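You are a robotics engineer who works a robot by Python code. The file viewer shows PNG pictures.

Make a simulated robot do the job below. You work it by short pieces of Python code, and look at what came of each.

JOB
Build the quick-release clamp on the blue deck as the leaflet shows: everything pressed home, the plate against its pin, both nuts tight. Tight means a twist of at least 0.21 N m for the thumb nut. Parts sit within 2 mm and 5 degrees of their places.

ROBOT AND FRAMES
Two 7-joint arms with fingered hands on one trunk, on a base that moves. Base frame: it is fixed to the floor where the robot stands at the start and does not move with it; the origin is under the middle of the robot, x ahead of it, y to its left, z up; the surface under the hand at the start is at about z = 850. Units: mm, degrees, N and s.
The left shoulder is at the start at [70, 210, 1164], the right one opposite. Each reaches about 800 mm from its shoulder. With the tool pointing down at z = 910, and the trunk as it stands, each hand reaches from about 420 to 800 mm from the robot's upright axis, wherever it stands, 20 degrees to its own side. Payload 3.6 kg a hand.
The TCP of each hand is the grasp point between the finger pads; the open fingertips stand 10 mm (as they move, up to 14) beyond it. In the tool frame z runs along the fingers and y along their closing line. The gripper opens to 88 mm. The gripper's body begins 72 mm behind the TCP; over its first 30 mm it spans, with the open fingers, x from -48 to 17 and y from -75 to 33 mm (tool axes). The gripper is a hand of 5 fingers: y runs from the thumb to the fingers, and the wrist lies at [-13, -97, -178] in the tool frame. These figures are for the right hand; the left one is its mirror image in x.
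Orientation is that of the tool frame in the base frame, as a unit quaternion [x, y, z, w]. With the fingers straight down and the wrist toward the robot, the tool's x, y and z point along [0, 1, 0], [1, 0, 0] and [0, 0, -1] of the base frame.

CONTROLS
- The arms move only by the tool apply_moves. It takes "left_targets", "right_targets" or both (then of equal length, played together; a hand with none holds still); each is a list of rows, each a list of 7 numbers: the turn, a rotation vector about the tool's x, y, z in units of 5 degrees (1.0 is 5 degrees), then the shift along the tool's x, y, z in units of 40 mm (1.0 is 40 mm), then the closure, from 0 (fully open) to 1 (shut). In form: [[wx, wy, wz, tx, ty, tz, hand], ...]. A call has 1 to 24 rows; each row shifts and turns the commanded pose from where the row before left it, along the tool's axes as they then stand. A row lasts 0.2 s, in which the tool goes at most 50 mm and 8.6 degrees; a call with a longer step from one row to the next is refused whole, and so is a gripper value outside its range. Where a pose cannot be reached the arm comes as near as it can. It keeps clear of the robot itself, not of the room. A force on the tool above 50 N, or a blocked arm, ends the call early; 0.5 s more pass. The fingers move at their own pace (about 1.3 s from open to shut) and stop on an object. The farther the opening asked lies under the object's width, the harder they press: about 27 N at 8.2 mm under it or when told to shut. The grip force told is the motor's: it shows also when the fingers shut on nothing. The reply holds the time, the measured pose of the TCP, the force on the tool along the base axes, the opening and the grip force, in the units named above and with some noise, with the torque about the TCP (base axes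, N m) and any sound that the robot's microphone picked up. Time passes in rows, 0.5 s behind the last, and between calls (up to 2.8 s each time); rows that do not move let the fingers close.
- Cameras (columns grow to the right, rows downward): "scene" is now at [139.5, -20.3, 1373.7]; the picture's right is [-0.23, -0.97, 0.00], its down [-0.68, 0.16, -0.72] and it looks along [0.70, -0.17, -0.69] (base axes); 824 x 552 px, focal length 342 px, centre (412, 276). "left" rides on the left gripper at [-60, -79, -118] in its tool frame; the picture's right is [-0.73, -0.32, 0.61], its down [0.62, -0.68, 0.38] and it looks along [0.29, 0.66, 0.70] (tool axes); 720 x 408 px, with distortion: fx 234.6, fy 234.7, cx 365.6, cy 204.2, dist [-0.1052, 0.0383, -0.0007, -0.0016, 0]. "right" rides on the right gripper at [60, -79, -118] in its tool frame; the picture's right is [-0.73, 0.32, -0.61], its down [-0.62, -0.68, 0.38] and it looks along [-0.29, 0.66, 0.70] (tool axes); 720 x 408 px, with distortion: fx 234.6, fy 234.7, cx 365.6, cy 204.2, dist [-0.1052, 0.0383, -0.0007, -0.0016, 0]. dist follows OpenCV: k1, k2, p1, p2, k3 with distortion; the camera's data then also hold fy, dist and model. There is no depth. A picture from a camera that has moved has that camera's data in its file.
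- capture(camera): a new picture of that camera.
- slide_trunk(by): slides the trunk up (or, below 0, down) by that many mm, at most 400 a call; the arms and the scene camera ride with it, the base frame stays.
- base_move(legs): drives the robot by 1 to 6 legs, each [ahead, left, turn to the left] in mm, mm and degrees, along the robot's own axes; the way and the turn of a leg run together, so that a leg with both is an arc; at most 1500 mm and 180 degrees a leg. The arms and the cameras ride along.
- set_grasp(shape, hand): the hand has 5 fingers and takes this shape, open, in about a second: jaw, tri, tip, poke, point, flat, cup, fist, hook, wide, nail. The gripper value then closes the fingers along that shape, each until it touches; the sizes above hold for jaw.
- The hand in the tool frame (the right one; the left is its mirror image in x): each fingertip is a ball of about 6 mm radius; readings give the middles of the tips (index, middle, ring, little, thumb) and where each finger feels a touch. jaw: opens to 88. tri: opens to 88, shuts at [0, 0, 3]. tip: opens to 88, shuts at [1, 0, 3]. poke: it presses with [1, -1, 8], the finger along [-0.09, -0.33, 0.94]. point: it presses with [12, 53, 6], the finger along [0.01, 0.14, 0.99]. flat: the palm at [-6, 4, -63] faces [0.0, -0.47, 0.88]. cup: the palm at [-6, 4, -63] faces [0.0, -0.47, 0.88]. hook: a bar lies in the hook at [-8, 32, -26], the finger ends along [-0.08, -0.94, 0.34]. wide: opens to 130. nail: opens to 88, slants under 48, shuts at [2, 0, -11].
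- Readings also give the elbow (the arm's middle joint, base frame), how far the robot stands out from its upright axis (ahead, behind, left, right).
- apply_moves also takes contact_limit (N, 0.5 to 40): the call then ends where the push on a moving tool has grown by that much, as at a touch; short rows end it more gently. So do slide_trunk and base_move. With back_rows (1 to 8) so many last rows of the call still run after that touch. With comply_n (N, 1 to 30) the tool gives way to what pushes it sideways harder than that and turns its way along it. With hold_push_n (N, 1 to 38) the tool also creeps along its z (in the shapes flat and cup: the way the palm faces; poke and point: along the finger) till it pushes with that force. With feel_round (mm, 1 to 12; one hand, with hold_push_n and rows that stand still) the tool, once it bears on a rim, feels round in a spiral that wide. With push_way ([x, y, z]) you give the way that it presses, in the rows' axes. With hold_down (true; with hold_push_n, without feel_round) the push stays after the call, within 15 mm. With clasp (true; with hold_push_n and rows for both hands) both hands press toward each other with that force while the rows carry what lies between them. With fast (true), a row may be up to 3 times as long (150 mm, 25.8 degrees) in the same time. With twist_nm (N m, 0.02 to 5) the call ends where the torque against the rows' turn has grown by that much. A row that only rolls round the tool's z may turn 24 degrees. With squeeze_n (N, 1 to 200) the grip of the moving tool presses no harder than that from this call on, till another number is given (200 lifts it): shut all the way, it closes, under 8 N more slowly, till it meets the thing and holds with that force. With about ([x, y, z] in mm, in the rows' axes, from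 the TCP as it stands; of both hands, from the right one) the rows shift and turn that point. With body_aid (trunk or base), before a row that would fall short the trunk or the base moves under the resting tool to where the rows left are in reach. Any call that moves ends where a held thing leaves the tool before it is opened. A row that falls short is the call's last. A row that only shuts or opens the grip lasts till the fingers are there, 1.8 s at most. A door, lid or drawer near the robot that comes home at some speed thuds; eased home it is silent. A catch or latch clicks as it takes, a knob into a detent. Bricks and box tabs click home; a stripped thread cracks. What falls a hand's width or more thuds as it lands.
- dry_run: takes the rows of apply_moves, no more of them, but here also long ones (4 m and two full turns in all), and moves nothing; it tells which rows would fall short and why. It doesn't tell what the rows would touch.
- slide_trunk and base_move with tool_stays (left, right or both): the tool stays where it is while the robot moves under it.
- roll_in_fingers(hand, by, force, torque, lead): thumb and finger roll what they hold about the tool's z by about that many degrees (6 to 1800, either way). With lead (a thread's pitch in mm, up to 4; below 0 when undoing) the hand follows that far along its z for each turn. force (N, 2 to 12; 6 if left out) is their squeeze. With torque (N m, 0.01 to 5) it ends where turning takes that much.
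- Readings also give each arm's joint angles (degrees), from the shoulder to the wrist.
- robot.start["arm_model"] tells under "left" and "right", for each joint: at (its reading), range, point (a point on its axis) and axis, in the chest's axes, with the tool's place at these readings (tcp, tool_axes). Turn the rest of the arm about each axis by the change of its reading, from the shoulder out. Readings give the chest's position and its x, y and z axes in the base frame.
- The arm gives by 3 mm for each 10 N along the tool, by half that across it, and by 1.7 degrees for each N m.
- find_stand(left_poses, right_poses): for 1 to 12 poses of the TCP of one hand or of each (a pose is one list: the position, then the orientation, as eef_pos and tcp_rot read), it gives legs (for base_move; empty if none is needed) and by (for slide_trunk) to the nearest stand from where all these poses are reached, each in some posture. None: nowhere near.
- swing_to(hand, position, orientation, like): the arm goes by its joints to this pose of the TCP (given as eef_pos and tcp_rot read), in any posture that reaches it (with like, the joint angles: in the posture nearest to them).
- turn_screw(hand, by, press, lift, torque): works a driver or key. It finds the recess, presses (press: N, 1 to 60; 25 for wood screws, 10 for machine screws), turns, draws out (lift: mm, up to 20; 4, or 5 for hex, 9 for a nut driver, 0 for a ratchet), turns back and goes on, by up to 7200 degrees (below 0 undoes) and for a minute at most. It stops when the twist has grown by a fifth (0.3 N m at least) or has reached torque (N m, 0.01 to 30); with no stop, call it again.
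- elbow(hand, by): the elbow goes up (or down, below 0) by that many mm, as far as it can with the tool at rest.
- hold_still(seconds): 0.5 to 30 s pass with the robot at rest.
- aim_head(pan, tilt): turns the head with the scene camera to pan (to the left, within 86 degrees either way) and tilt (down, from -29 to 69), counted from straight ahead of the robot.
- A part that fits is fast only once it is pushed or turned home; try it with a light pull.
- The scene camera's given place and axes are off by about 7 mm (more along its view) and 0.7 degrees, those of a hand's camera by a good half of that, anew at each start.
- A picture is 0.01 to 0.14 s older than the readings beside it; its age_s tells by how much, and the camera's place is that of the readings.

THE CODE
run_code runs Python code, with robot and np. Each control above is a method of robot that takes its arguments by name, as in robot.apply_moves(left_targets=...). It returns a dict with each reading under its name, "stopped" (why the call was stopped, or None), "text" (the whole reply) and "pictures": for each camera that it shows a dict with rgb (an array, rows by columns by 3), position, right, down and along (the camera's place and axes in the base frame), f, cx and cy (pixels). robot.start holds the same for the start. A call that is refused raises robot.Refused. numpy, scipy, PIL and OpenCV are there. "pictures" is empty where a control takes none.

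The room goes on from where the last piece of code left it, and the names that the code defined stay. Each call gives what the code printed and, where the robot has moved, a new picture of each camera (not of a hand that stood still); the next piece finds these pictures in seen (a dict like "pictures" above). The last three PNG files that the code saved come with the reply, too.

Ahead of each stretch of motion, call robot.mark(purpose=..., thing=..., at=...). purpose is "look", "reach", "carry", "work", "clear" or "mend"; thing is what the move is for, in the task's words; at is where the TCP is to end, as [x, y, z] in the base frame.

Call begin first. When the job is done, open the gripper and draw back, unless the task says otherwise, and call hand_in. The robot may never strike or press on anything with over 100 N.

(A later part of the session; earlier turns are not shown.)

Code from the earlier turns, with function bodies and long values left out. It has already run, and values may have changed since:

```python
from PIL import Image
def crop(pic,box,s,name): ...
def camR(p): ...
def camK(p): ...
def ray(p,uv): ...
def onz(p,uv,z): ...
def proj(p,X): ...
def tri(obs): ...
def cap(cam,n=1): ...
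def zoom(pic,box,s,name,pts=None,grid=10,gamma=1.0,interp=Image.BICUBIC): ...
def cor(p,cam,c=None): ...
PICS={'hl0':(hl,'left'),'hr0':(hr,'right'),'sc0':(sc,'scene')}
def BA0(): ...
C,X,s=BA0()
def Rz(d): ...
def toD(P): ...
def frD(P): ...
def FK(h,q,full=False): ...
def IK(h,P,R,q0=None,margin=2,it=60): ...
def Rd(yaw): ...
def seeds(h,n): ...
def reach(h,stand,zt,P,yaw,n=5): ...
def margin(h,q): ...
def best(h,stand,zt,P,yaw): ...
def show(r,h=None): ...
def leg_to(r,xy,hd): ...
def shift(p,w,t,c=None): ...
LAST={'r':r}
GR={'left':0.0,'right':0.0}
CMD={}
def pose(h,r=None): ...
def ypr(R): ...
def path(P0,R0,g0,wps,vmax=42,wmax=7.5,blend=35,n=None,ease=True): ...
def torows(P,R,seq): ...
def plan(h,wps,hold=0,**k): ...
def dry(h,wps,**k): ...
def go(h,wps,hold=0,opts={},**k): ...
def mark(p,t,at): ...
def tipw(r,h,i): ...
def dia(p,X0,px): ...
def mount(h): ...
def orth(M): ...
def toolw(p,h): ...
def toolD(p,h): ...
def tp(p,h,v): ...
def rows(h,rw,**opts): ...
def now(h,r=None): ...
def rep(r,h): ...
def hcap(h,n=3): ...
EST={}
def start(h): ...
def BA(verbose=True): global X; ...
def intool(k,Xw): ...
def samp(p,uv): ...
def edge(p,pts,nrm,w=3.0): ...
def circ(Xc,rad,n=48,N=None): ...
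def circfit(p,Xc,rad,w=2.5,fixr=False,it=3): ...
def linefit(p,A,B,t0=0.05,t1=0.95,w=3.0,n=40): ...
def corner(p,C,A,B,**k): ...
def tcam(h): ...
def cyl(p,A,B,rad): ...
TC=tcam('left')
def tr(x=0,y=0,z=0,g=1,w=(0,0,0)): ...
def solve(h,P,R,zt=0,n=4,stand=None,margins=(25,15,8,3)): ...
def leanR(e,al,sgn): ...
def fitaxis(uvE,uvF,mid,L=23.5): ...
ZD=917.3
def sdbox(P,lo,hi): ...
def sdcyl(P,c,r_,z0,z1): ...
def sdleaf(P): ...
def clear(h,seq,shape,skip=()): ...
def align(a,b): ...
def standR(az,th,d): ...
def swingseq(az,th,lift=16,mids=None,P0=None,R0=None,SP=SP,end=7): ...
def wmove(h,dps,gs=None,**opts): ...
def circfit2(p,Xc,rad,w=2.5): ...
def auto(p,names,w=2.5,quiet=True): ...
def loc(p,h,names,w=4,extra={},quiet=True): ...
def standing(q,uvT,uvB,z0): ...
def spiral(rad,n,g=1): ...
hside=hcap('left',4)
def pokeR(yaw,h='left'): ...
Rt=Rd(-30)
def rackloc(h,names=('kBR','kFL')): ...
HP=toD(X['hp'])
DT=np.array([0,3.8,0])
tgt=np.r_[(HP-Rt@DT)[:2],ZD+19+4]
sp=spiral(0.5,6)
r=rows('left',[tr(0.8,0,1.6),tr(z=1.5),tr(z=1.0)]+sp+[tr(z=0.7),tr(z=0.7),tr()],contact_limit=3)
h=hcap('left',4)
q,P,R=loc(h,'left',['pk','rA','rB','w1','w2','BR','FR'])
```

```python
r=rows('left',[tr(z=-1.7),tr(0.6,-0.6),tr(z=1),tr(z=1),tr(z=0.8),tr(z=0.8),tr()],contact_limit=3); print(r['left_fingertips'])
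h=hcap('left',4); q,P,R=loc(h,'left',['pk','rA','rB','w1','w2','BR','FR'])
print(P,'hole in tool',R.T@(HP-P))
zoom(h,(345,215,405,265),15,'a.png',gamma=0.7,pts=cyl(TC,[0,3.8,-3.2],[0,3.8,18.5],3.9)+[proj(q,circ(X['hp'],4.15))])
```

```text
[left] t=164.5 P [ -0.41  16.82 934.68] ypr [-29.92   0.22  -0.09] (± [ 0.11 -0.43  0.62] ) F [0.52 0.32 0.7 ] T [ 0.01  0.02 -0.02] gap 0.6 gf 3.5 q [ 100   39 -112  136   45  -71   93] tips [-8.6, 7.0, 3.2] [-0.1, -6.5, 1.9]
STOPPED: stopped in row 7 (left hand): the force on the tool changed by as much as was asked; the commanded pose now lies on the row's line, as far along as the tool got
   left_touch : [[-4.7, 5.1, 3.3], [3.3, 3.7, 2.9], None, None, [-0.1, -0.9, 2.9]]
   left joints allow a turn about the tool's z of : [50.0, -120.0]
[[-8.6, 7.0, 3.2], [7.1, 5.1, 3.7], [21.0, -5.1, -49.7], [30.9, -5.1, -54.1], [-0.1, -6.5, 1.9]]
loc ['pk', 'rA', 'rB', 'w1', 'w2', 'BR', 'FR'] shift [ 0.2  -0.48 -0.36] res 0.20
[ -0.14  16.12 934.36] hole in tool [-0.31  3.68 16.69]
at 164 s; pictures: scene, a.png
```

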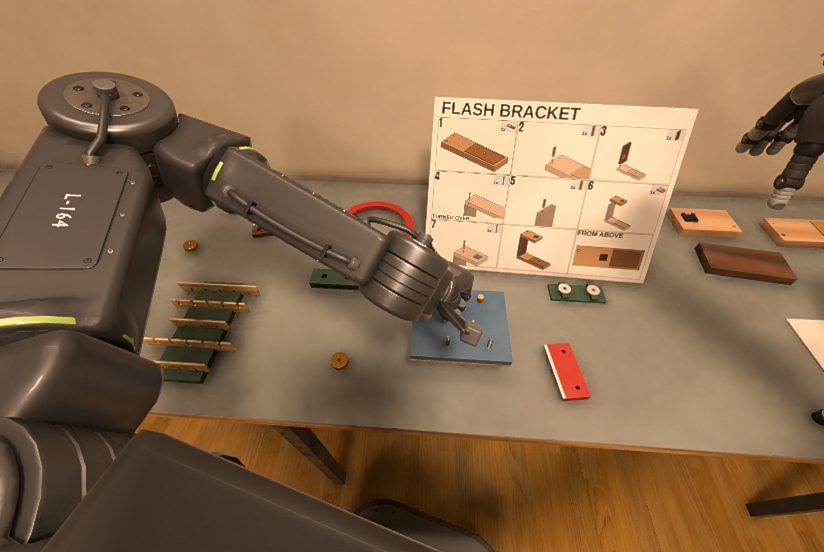

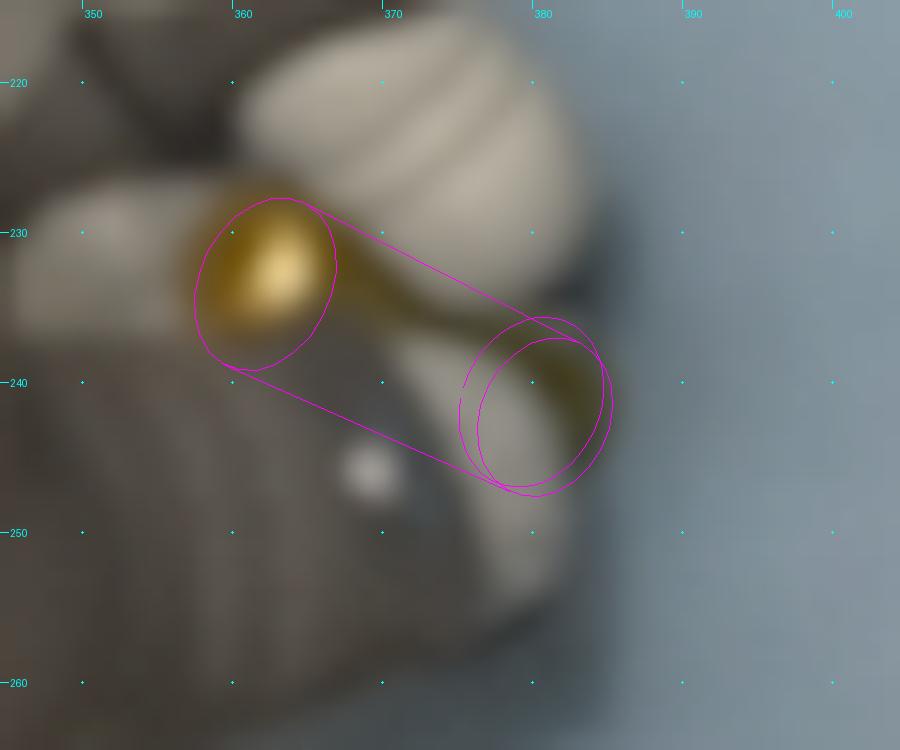

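```python
r=rows('left',spiral(0.8,7)+[tr()],hold_push_n=2.5,squeeze_n=3.5); print(r['left_fingertips'])
h=hcap('left',4); q,P,R=loc(h,'left',['pk','rA','rB','w1','w2','BR','FR'])
print(P,'hole in tool',R.T@(HP-P))
zoom(h,(345,215,405,265),15,'a.png',gamma=0.7,pts=cyl(TC,[0,3.8,-3.2],[0,3.8,18.5],3.9)+[proj(q,circ(X['hp'],4.15))])
```

```text
[left] t=166.7 P [ -0.1   15.94 933.42] ypr [-29.97   0.15  -0.13] (± [0.02 0.43 0.68] ) F [-0.02  0.32  2.3 ] T [-0.01 -0.    0.02] gap 0.3 gf 3.8 q [ 100   39 -112  136   45  -71   93] tips [-7.2, 6.7, 3.0] [-0.1, -6.5, 1.9]
   left_touch : [[-4.0, 5.6, 3.1], [3.5, 3.8, 1.8], None, None, [0.0, -1.1, 3.0]]
   left joints allow a turn about the tool's z of : [50.0, -120.0]
[[-7.2, 6.7, 3.0], [7.5, 3.8, 3.2], [20.8, -4.5, -51.8], [31.2, -5.8, -56.1], [-0.1, -6.5, 1.9]]
loc ['pk', 'rA', 'rB', 'w1', 'w2', 'BR', 'FR'] shift [ 0.64 -0.07 -0.34] res 0.17
[  0.56  15.86 933.1 ] hole in tool [-0.42  2.91 15.44]
at 167 s; pictures: scene, a.png
```

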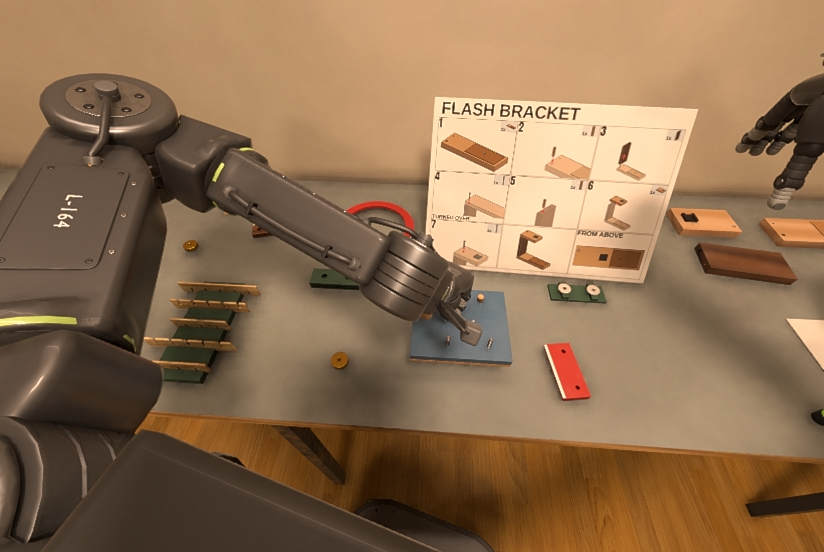

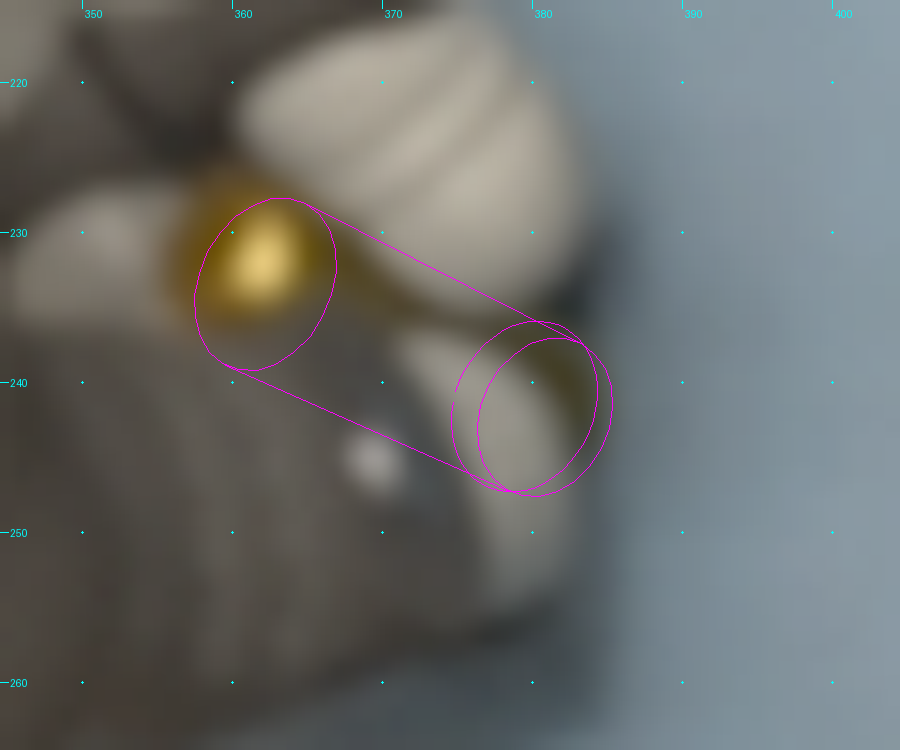

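```python
import inspect
pL=hcap('left',6); pS=cap('scene',6)
print(pL['tips'])
qL=cor(pL,'left'); qS=cor(pS,'scene')
hpD=toD(X['hp']); print('hp',hpD)
uv=proj(qL,X['hp'])[0]; print(uv)
zoom(qL,(uv[0]-60,uv[1]-60,uv[0]+60,uv[1]+30),9,'a.png',gamma=0.7)
uv=proj(qS,X['hp'])[0]; print(uv)
zoom(qS,(uv[0]-50,uv[1]-45,uv[0]+50,uv[1]+30),10,'b.png',gamma=0.7)
Image.fromarray(pS['rgb']).resize((1648,1104),Image.BICUBIC).save('c.png')
print(EST,CMD,GR)
```

```text
[[ -7.2   6.7   3. ]
 [  7.5   3.8   3.2]
 [ 20.8  -4.5 -51.8]
 [ 31.2  -5.8 -56.1]
 [ -0.1  -6.5   1.9]]
hp [  2.82  14.02 917.65]
[379.06 241.21]
[450.32 317.04]
{} {'left': (array([ -0.48,  15.92, 940.3 ]), array([[ 0.5 ,  0.87,  0.  ],
       [ 0.87, -0.5 ,  0.  ],
       [ 0.  ,  0.  , -1.  ]]))} {'left': 1, 'right': 0.0}
at 167 s; pictures: a.png, b.png, c.png
```

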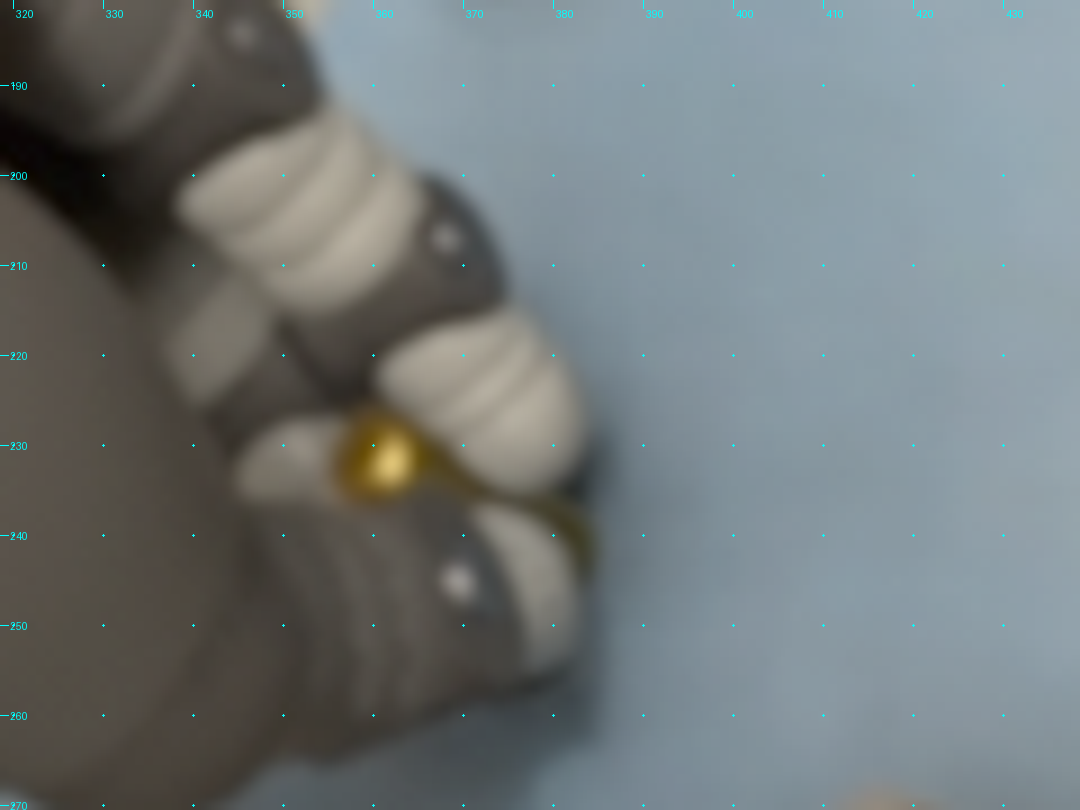

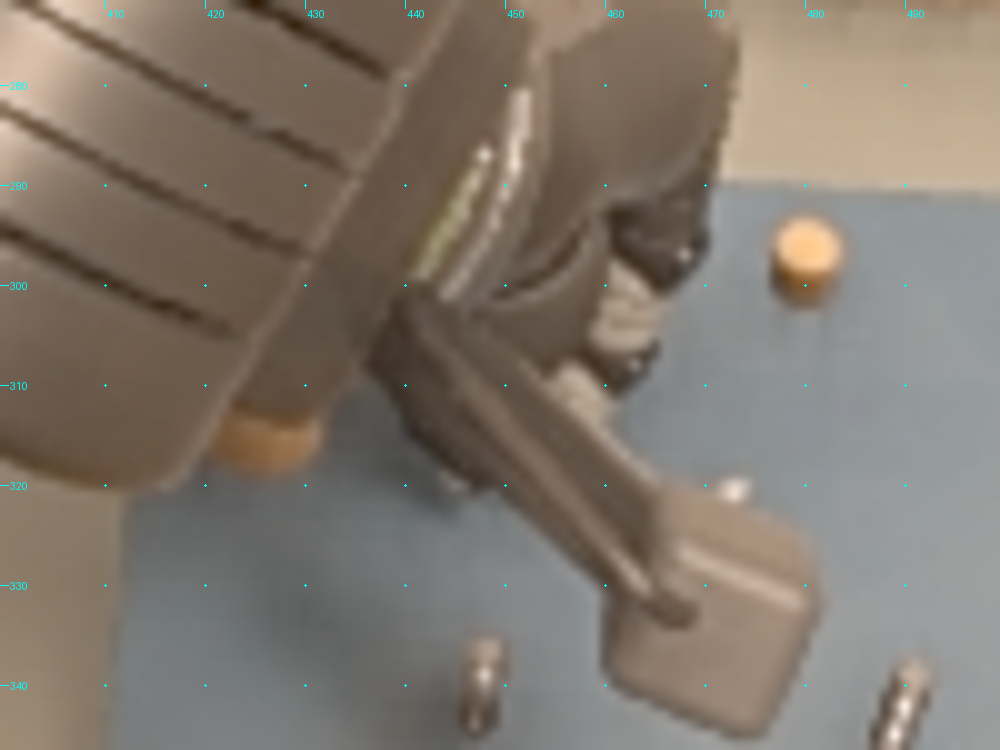

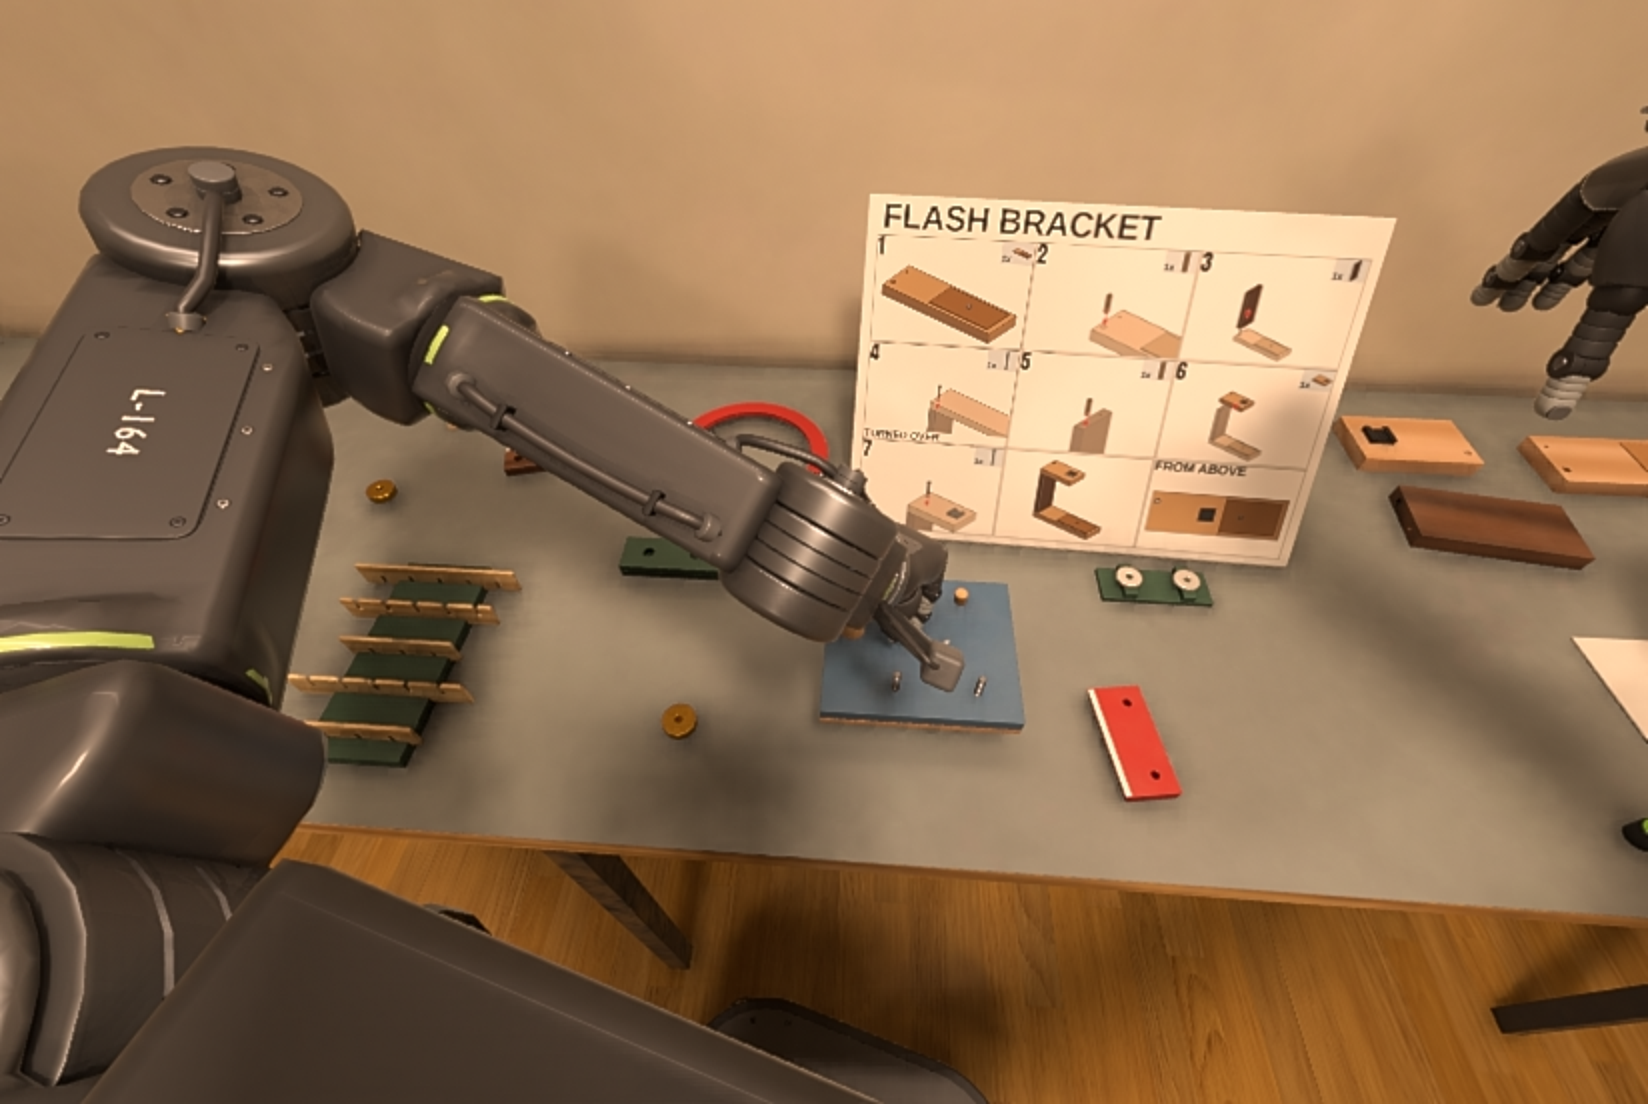

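```python
Image.fromarray((255*(pL['rgb']/255.)**0.7).astype(np.uint8)).resize((1440,816),Image.BICUBIC).save('a.png')
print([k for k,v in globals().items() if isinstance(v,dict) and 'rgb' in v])
print(list(PICS.keys()) if isinstance(PICS,dict) else len(PICS))
print({k:toD(v) for k,v in X.items()})
print(toD(onz(qS,(472.7,320.5),ZD+1)))
import os; print(os.listdir('.'))
```

```text
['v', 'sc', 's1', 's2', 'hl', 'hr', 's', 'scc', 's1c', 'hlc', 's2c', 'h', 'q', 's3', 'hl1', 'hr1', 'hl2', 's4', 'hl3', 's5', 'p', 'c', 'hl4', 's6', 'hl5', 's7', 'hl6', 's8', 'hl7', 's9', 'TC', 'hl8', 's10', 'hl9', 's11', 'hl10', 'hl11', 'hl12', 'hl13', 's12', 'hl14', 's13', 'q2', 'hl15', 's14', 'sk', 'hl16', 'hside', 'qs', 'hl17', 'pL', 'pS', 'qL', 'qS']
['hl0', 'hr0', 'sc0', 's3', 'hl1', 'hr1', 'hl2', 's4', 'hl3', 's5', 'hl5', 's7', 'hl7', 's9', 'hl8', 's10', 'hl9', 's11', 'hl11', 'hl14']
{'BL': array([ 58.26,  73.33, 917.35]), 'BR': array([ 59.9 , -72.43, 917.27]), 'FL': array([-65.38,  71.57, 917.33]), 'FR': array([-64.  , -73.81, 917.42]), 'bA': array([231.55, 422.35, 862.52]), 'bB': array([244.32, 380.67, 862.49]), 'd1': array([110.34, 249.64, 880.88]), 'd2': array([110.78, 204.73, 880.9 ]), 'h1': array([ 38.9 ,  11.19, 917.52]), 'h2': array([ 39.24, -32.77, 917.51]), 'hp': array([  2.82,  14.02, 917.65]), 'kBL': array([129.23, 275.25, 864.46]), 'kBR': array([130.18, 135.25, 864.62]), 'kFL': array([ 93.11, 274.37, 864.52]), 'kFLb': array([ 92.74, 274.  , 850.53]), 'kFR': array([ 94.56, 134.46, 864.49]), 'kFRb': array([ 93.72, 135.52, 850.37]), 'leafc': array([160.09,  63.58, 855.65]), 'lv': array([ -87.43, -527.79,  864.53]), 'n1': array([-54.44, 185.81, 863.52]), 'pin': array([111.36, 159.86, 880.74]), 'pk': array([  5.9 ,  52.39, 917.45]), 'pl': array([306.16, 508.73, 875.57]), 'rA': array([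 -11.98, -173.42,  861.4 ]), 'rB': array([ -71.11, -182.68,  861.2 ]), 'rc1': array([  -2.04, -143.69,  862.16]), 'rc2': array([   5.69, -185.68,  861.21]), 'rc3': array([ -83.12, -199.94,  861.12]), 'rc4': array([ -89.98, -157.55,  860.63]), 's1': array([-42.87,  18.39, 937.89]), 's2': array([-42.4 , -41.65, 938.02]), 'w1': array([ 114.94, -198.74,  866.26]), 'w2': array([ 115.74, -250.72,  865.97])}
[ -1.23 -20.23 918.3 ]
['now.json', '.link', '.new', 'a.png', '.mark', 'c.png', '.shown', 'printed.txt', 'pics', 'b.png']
at 167 s; pictures: a.png
```

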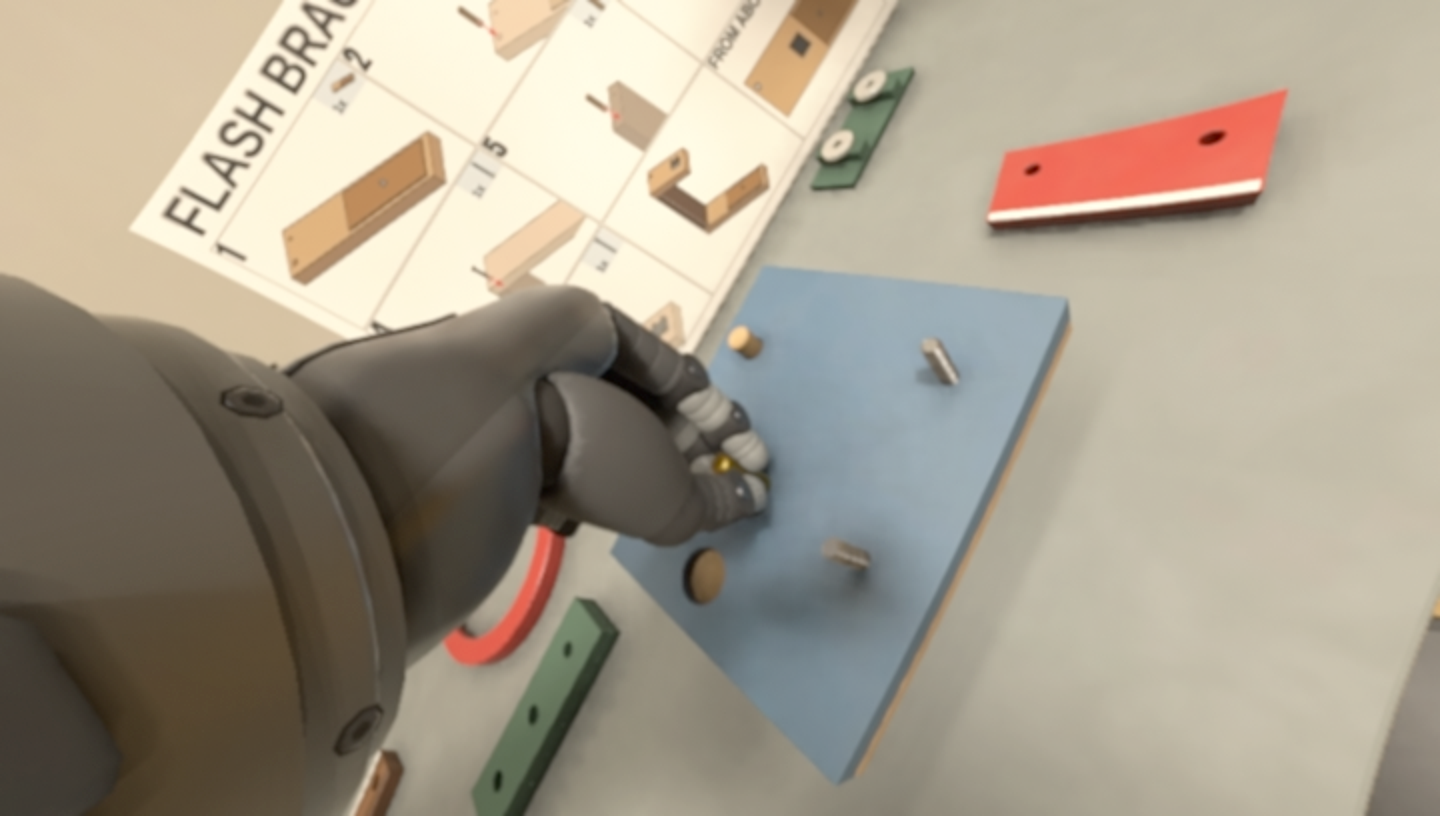

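```python
r=LAST['r']; print(r['left_finger_gap'], r['left_force'])
mark('work','brass pin',[0.5,15.9,933.5])
gap=r['left_finger_gap']
g=1-(max(gap,6)+5)/88; print(g)
r=rows('left',[tr(z=-0.8,g=g),tr(g=g),tr(g=g)])
pL2=hcap('left',6); qL2=cor(pL2,'left'); print(pL2['tips'])
zoom(qL2,(335,200,415,270),13,'a.png',gamma=0.6)
zoom(qL,(335,200,415,270),13,'b.png',gamma=0.6)
```

```text
0.3 [0.1, 0.3, 2.3]
0.875
[left] t=167.9 P [  0.21  16.37 932.98] ypr [-29.99   0.25  -0.04] (± [-0.49  0.25  0.62] ) F [-0.52 -0.86 -0.3 ] T [0.01 0.   0.  ] gap 12.1 gf 0.1 q [ 100   39 -112  136   45  -71   93] tips [-8.2, 11.5, 3.3] [-0.4, -12.3, 2.0]
   left_mean force : [-0.28, 0.12, 0.12]
   right_mean force : [0.31, 0.09, -0.18]
   left joints allow a turn about the tool's z of : [50.0, -120.0]
[[ -8.2  11.5   3.3]
 [  7.   12.1   2.3]
 [ 21.   -6.5 -45.8]
 [ 30.1  -6.6 -51.1]
 [ -0.4 -12.3   2. ]]
at 168 s; pictures: scene, left, a.png, b.png
```

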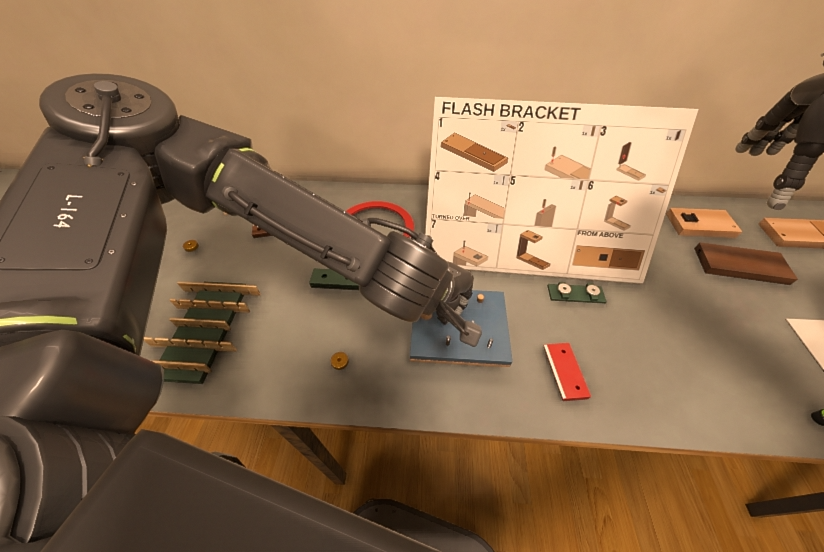

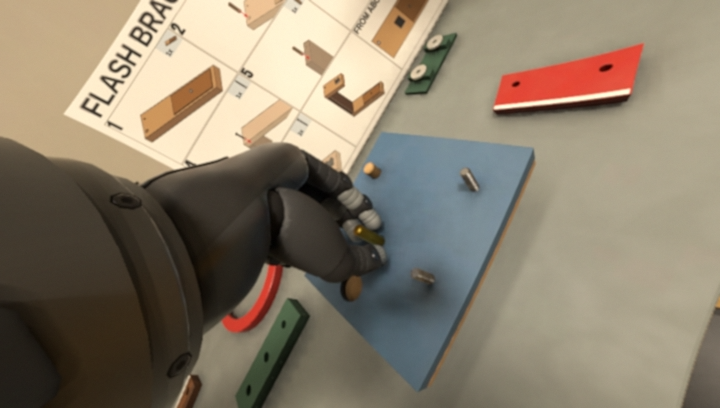

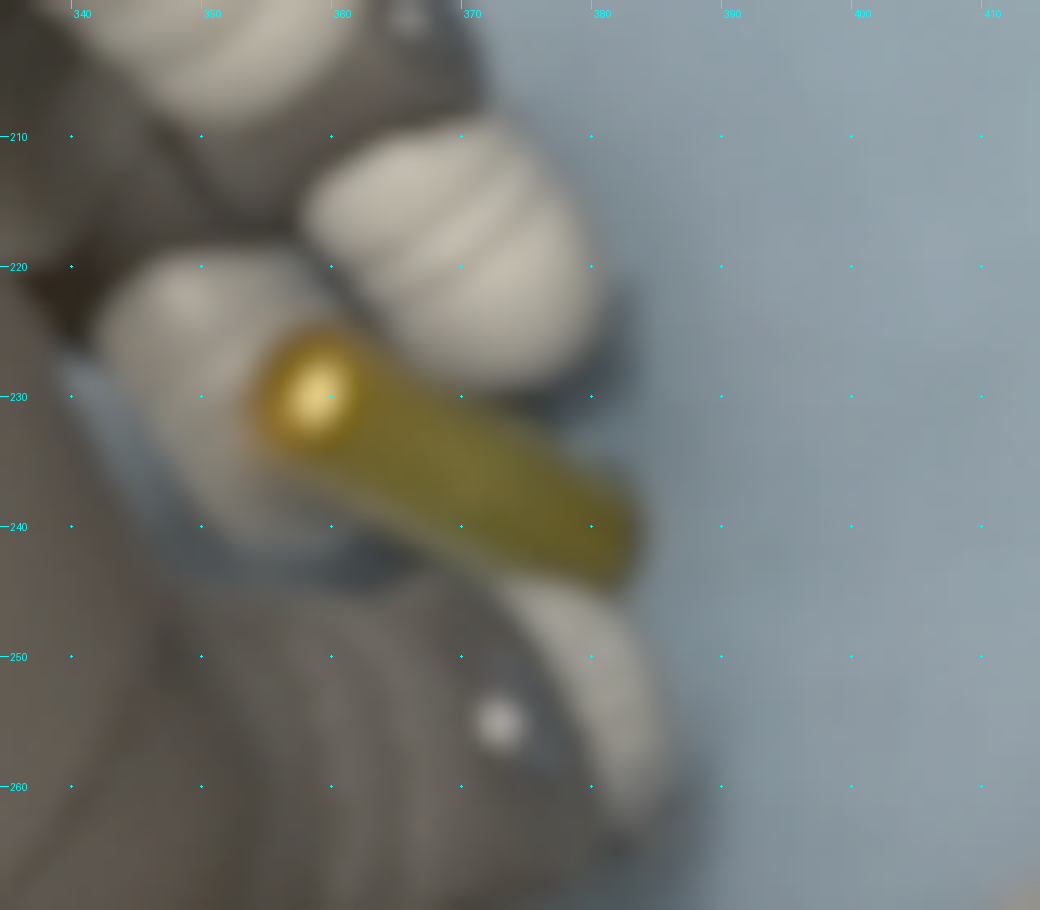

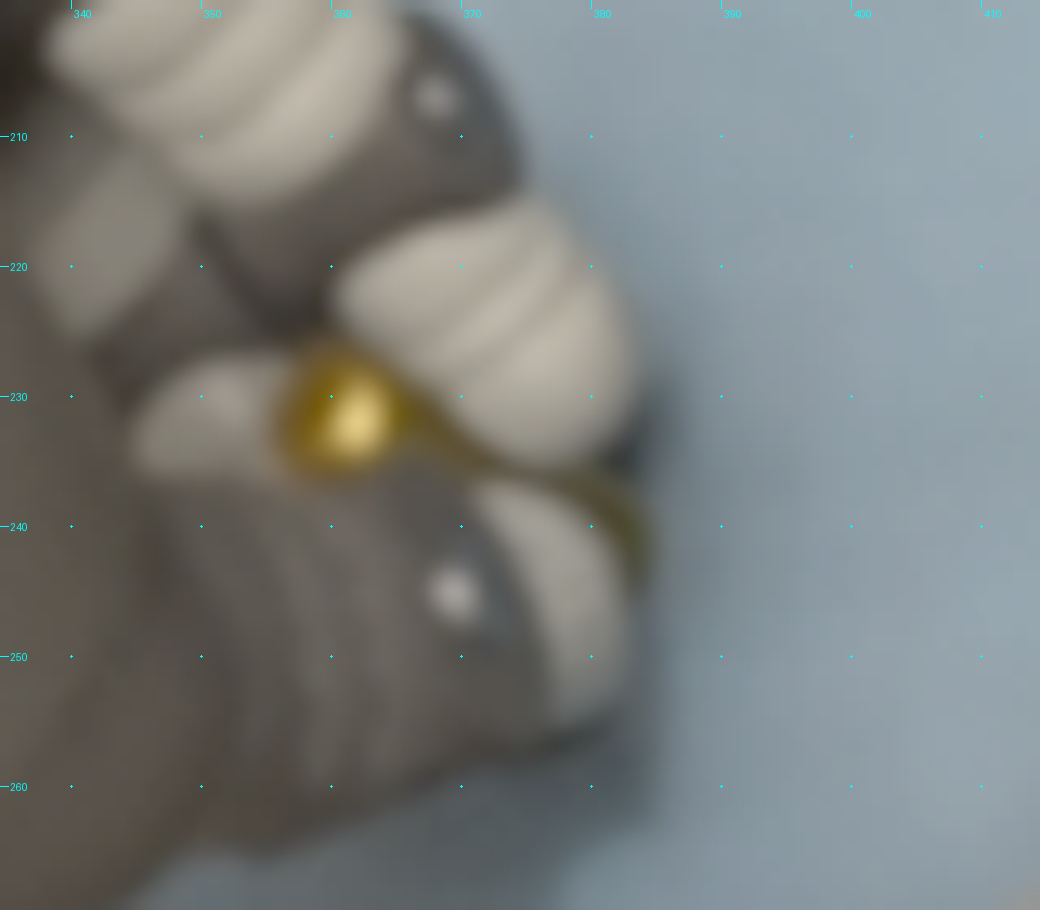

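```python
q,P,R=loc(pL2,'left',['pk','rA','rB','w1','w2','BR','FR','FL'])
print(P,ypr(R))
for hh in [16,18,19,20,21,22,23,24]:
    print(hh,proj(q,X['hp']+[0,0,hh-0.3])[0])
zoom(q,(335,200,415,270),13,'a.png',gamma=0.6,pts=cyl(q,X['hp']+[0,0,-.3],X['hp']+[0,0,21.7],3.9))
pS2=cap('scene',6); qS2=cor(pS2,'scene')
uv=proj(qS2,X['hp'])[0]
zoom(qS2,(uv[0]-30,uv[1]-30,uv[0]+30,uv[1]+20),16,'b.png',gamma=0.7,pts=cyl(qS2,X['hp'],X['hp']+[0,0,21.7],3.9))
pR=cap('right',4); Image.fromarray(pR['rgb']).resize((1440,816),Image.BICUBIC).save('c.png')
```

```text
loc ['pk', 'rA', 'rB', 'w1', 'w2', 'BR', 'FR', 'FL'] shift [ 0.18 -0.21 -0.42] res 0.22
[  0.47  15.96 932.61] [-30.05   0.23  -0.07]
16 [365.6  234.79]
18 [363.75 233.91]
19 [362.81 233.47]
20 [361.87 233.02]
21 [360.91 232.56]
22 [359.95 232.1 ]
23 [358.98 231.64]
24 [358.   231.17]
at 168 s; pictures: a.png, b.png, c.png
```

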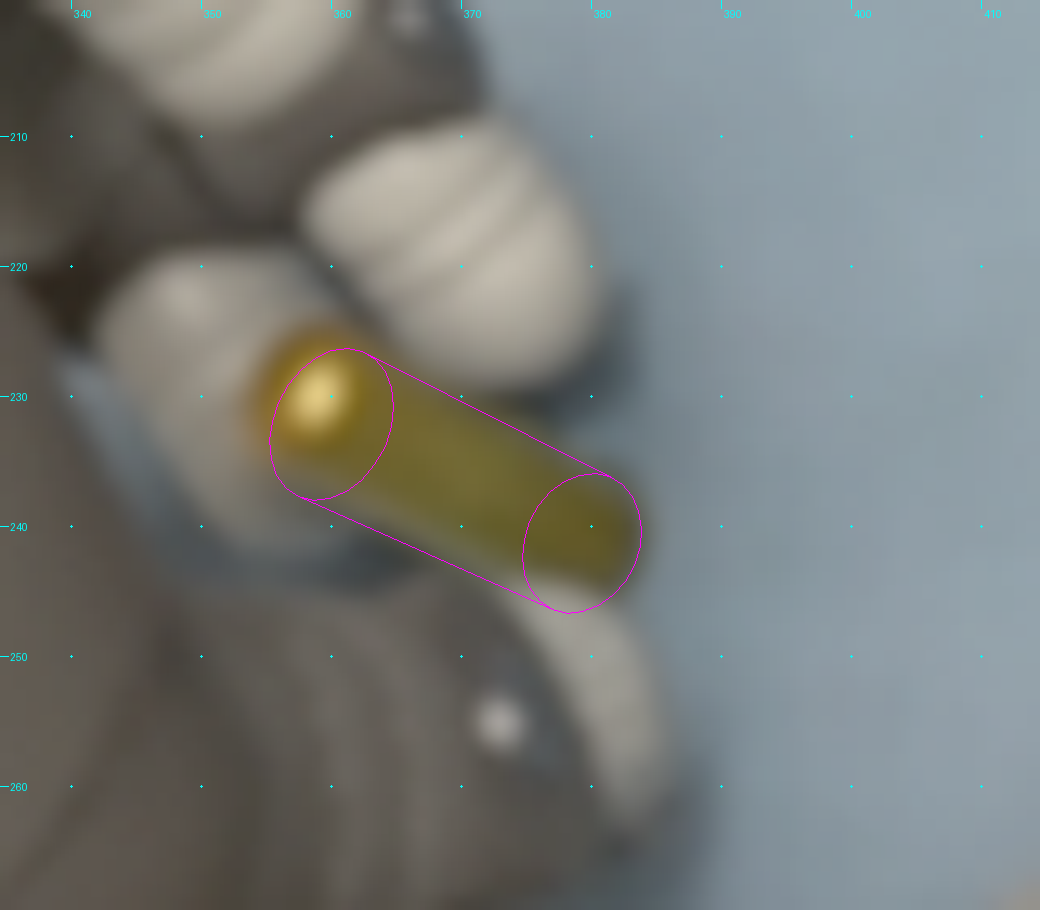

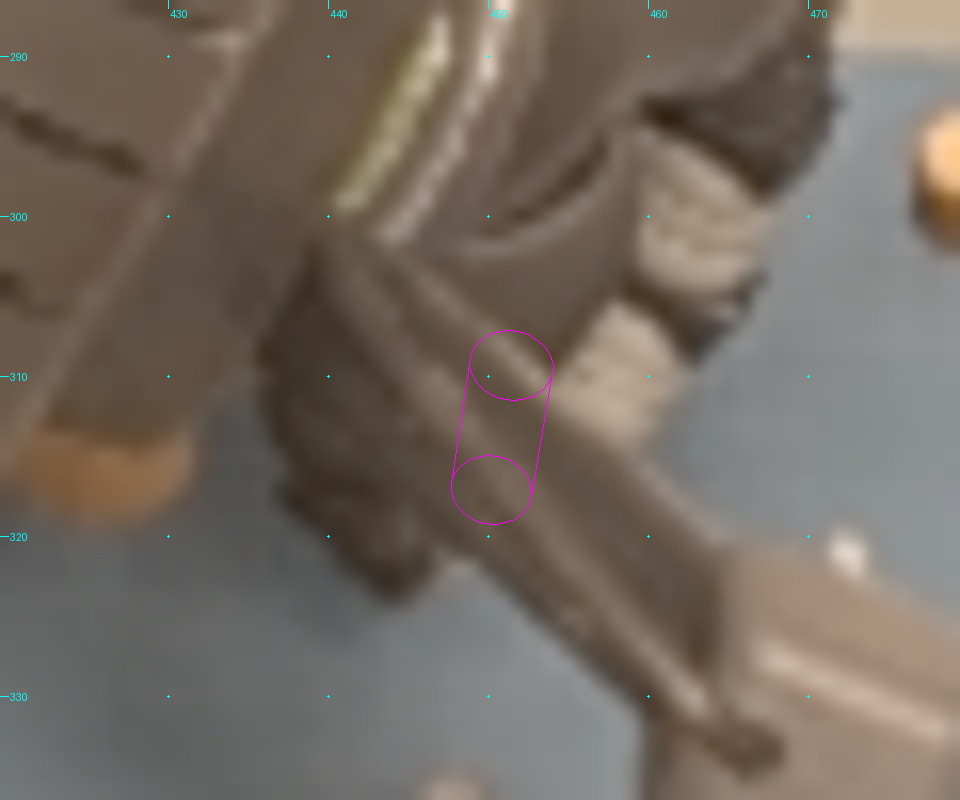

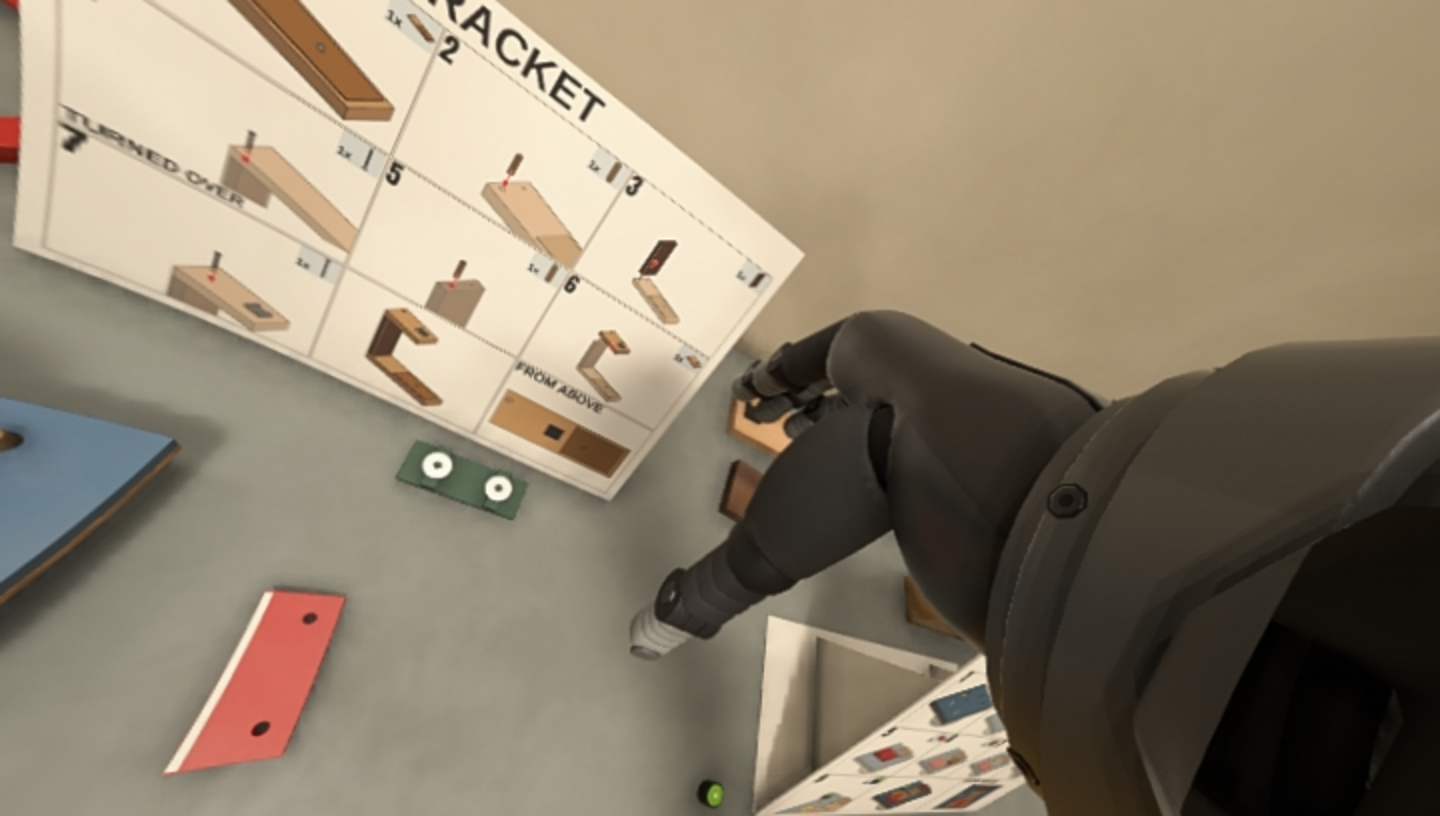

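```python
def crop(p,uv,w,s,gamma=0.6):
    rgb=(255*(p['rgb']/255.)**gamma).astype(np.uint8); u,v=int(round(uv[0])),int(round(uv[1]))
    return Image.fromarray(rgb).crop((u-w,v-w,u+w,v+w)).resize((2*w*s,2*w*s),Image.BICUBIC)
ims=[]
for n in ['hl14','hl15']:
    p=globals()[n]; uv=proj(cor(p,'left'),X['pin'])[0]; print(n,uv,toolD(p,'left')[0],ypr(toolD(p,'left')[1])); ims.append(crop(p,uv,30,8))
for n in ['hl16','hl17','pL','pL2']:
    p=globals()[n]; print(n,toolD(p,'left')[0],ypr(toolD(p,'left')[1]),p.get('tips')); ims.append(crop(p,(370,236),30,8))
W=Image.new('RGB',(1440,960))
for i,im in enumerate(ims): W.paste(im,((i%3)*480,(i//3)*480))
W.save('a.png')
Image.fromarray(hside['rgb']).resize((hside['rgb'].shape[1]*2,hside['rgb'].shape[0]*2),Image.BICUBIC).save('b.png')
```

```text
hl14 [319.71 344.53] [ 30.88  42.36 962.37] [-39.83  -0.08  -0.16]
hl15 [540.41 123.23] [170.85 261.18 884.8 ] [-26.19  -0.2    0.21]
hl16 [169.96 260.54 851.02] [-28.86  -0.16   0.02] [[ -2.8   6.6 -10. ]
 [  6.7  -1.3 -48.4]
 [ 21.1  -4.9 -52.8]
 [ 31.   -5.  -57.1]
 [ -1.9 -10.9 -11.8]]
hl17 [ 32.87  39.15 962.38] [-39.99  -0.08   0.34] [[ -6.7  49.9   2.2]
 [  6.7  45.8   4.3]
 [ 21.1  -6.7 -47. ]
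 [ 31.   -7.1 -52.8]
 [ -0.5 -50.2   1. ]]
pL [ -0.1   15.94 933.42] [-29.99   0.15  -0.15] [[ -7.2   6.7   3. ]
 [  7.5   3.8   3.2]
 [ 20.8  -4.5 -51.8]
 [ 31.2  -5.8 -56.1]
 [ -0.1  -6.5   1.9]]
pL2 [  0.21  16.37 932.98] [-30.02   0.3   -0.03] [[ -8.2  11.5   3.3]
 [  7.   12.1   2.3]
 [ 21.   -6.5 -45.8]
 [ 30.1  -6.6 -51.1]
 [ -0.4 -12.3   2. ]]
at 168 s; pictures: a.png, b.png
```

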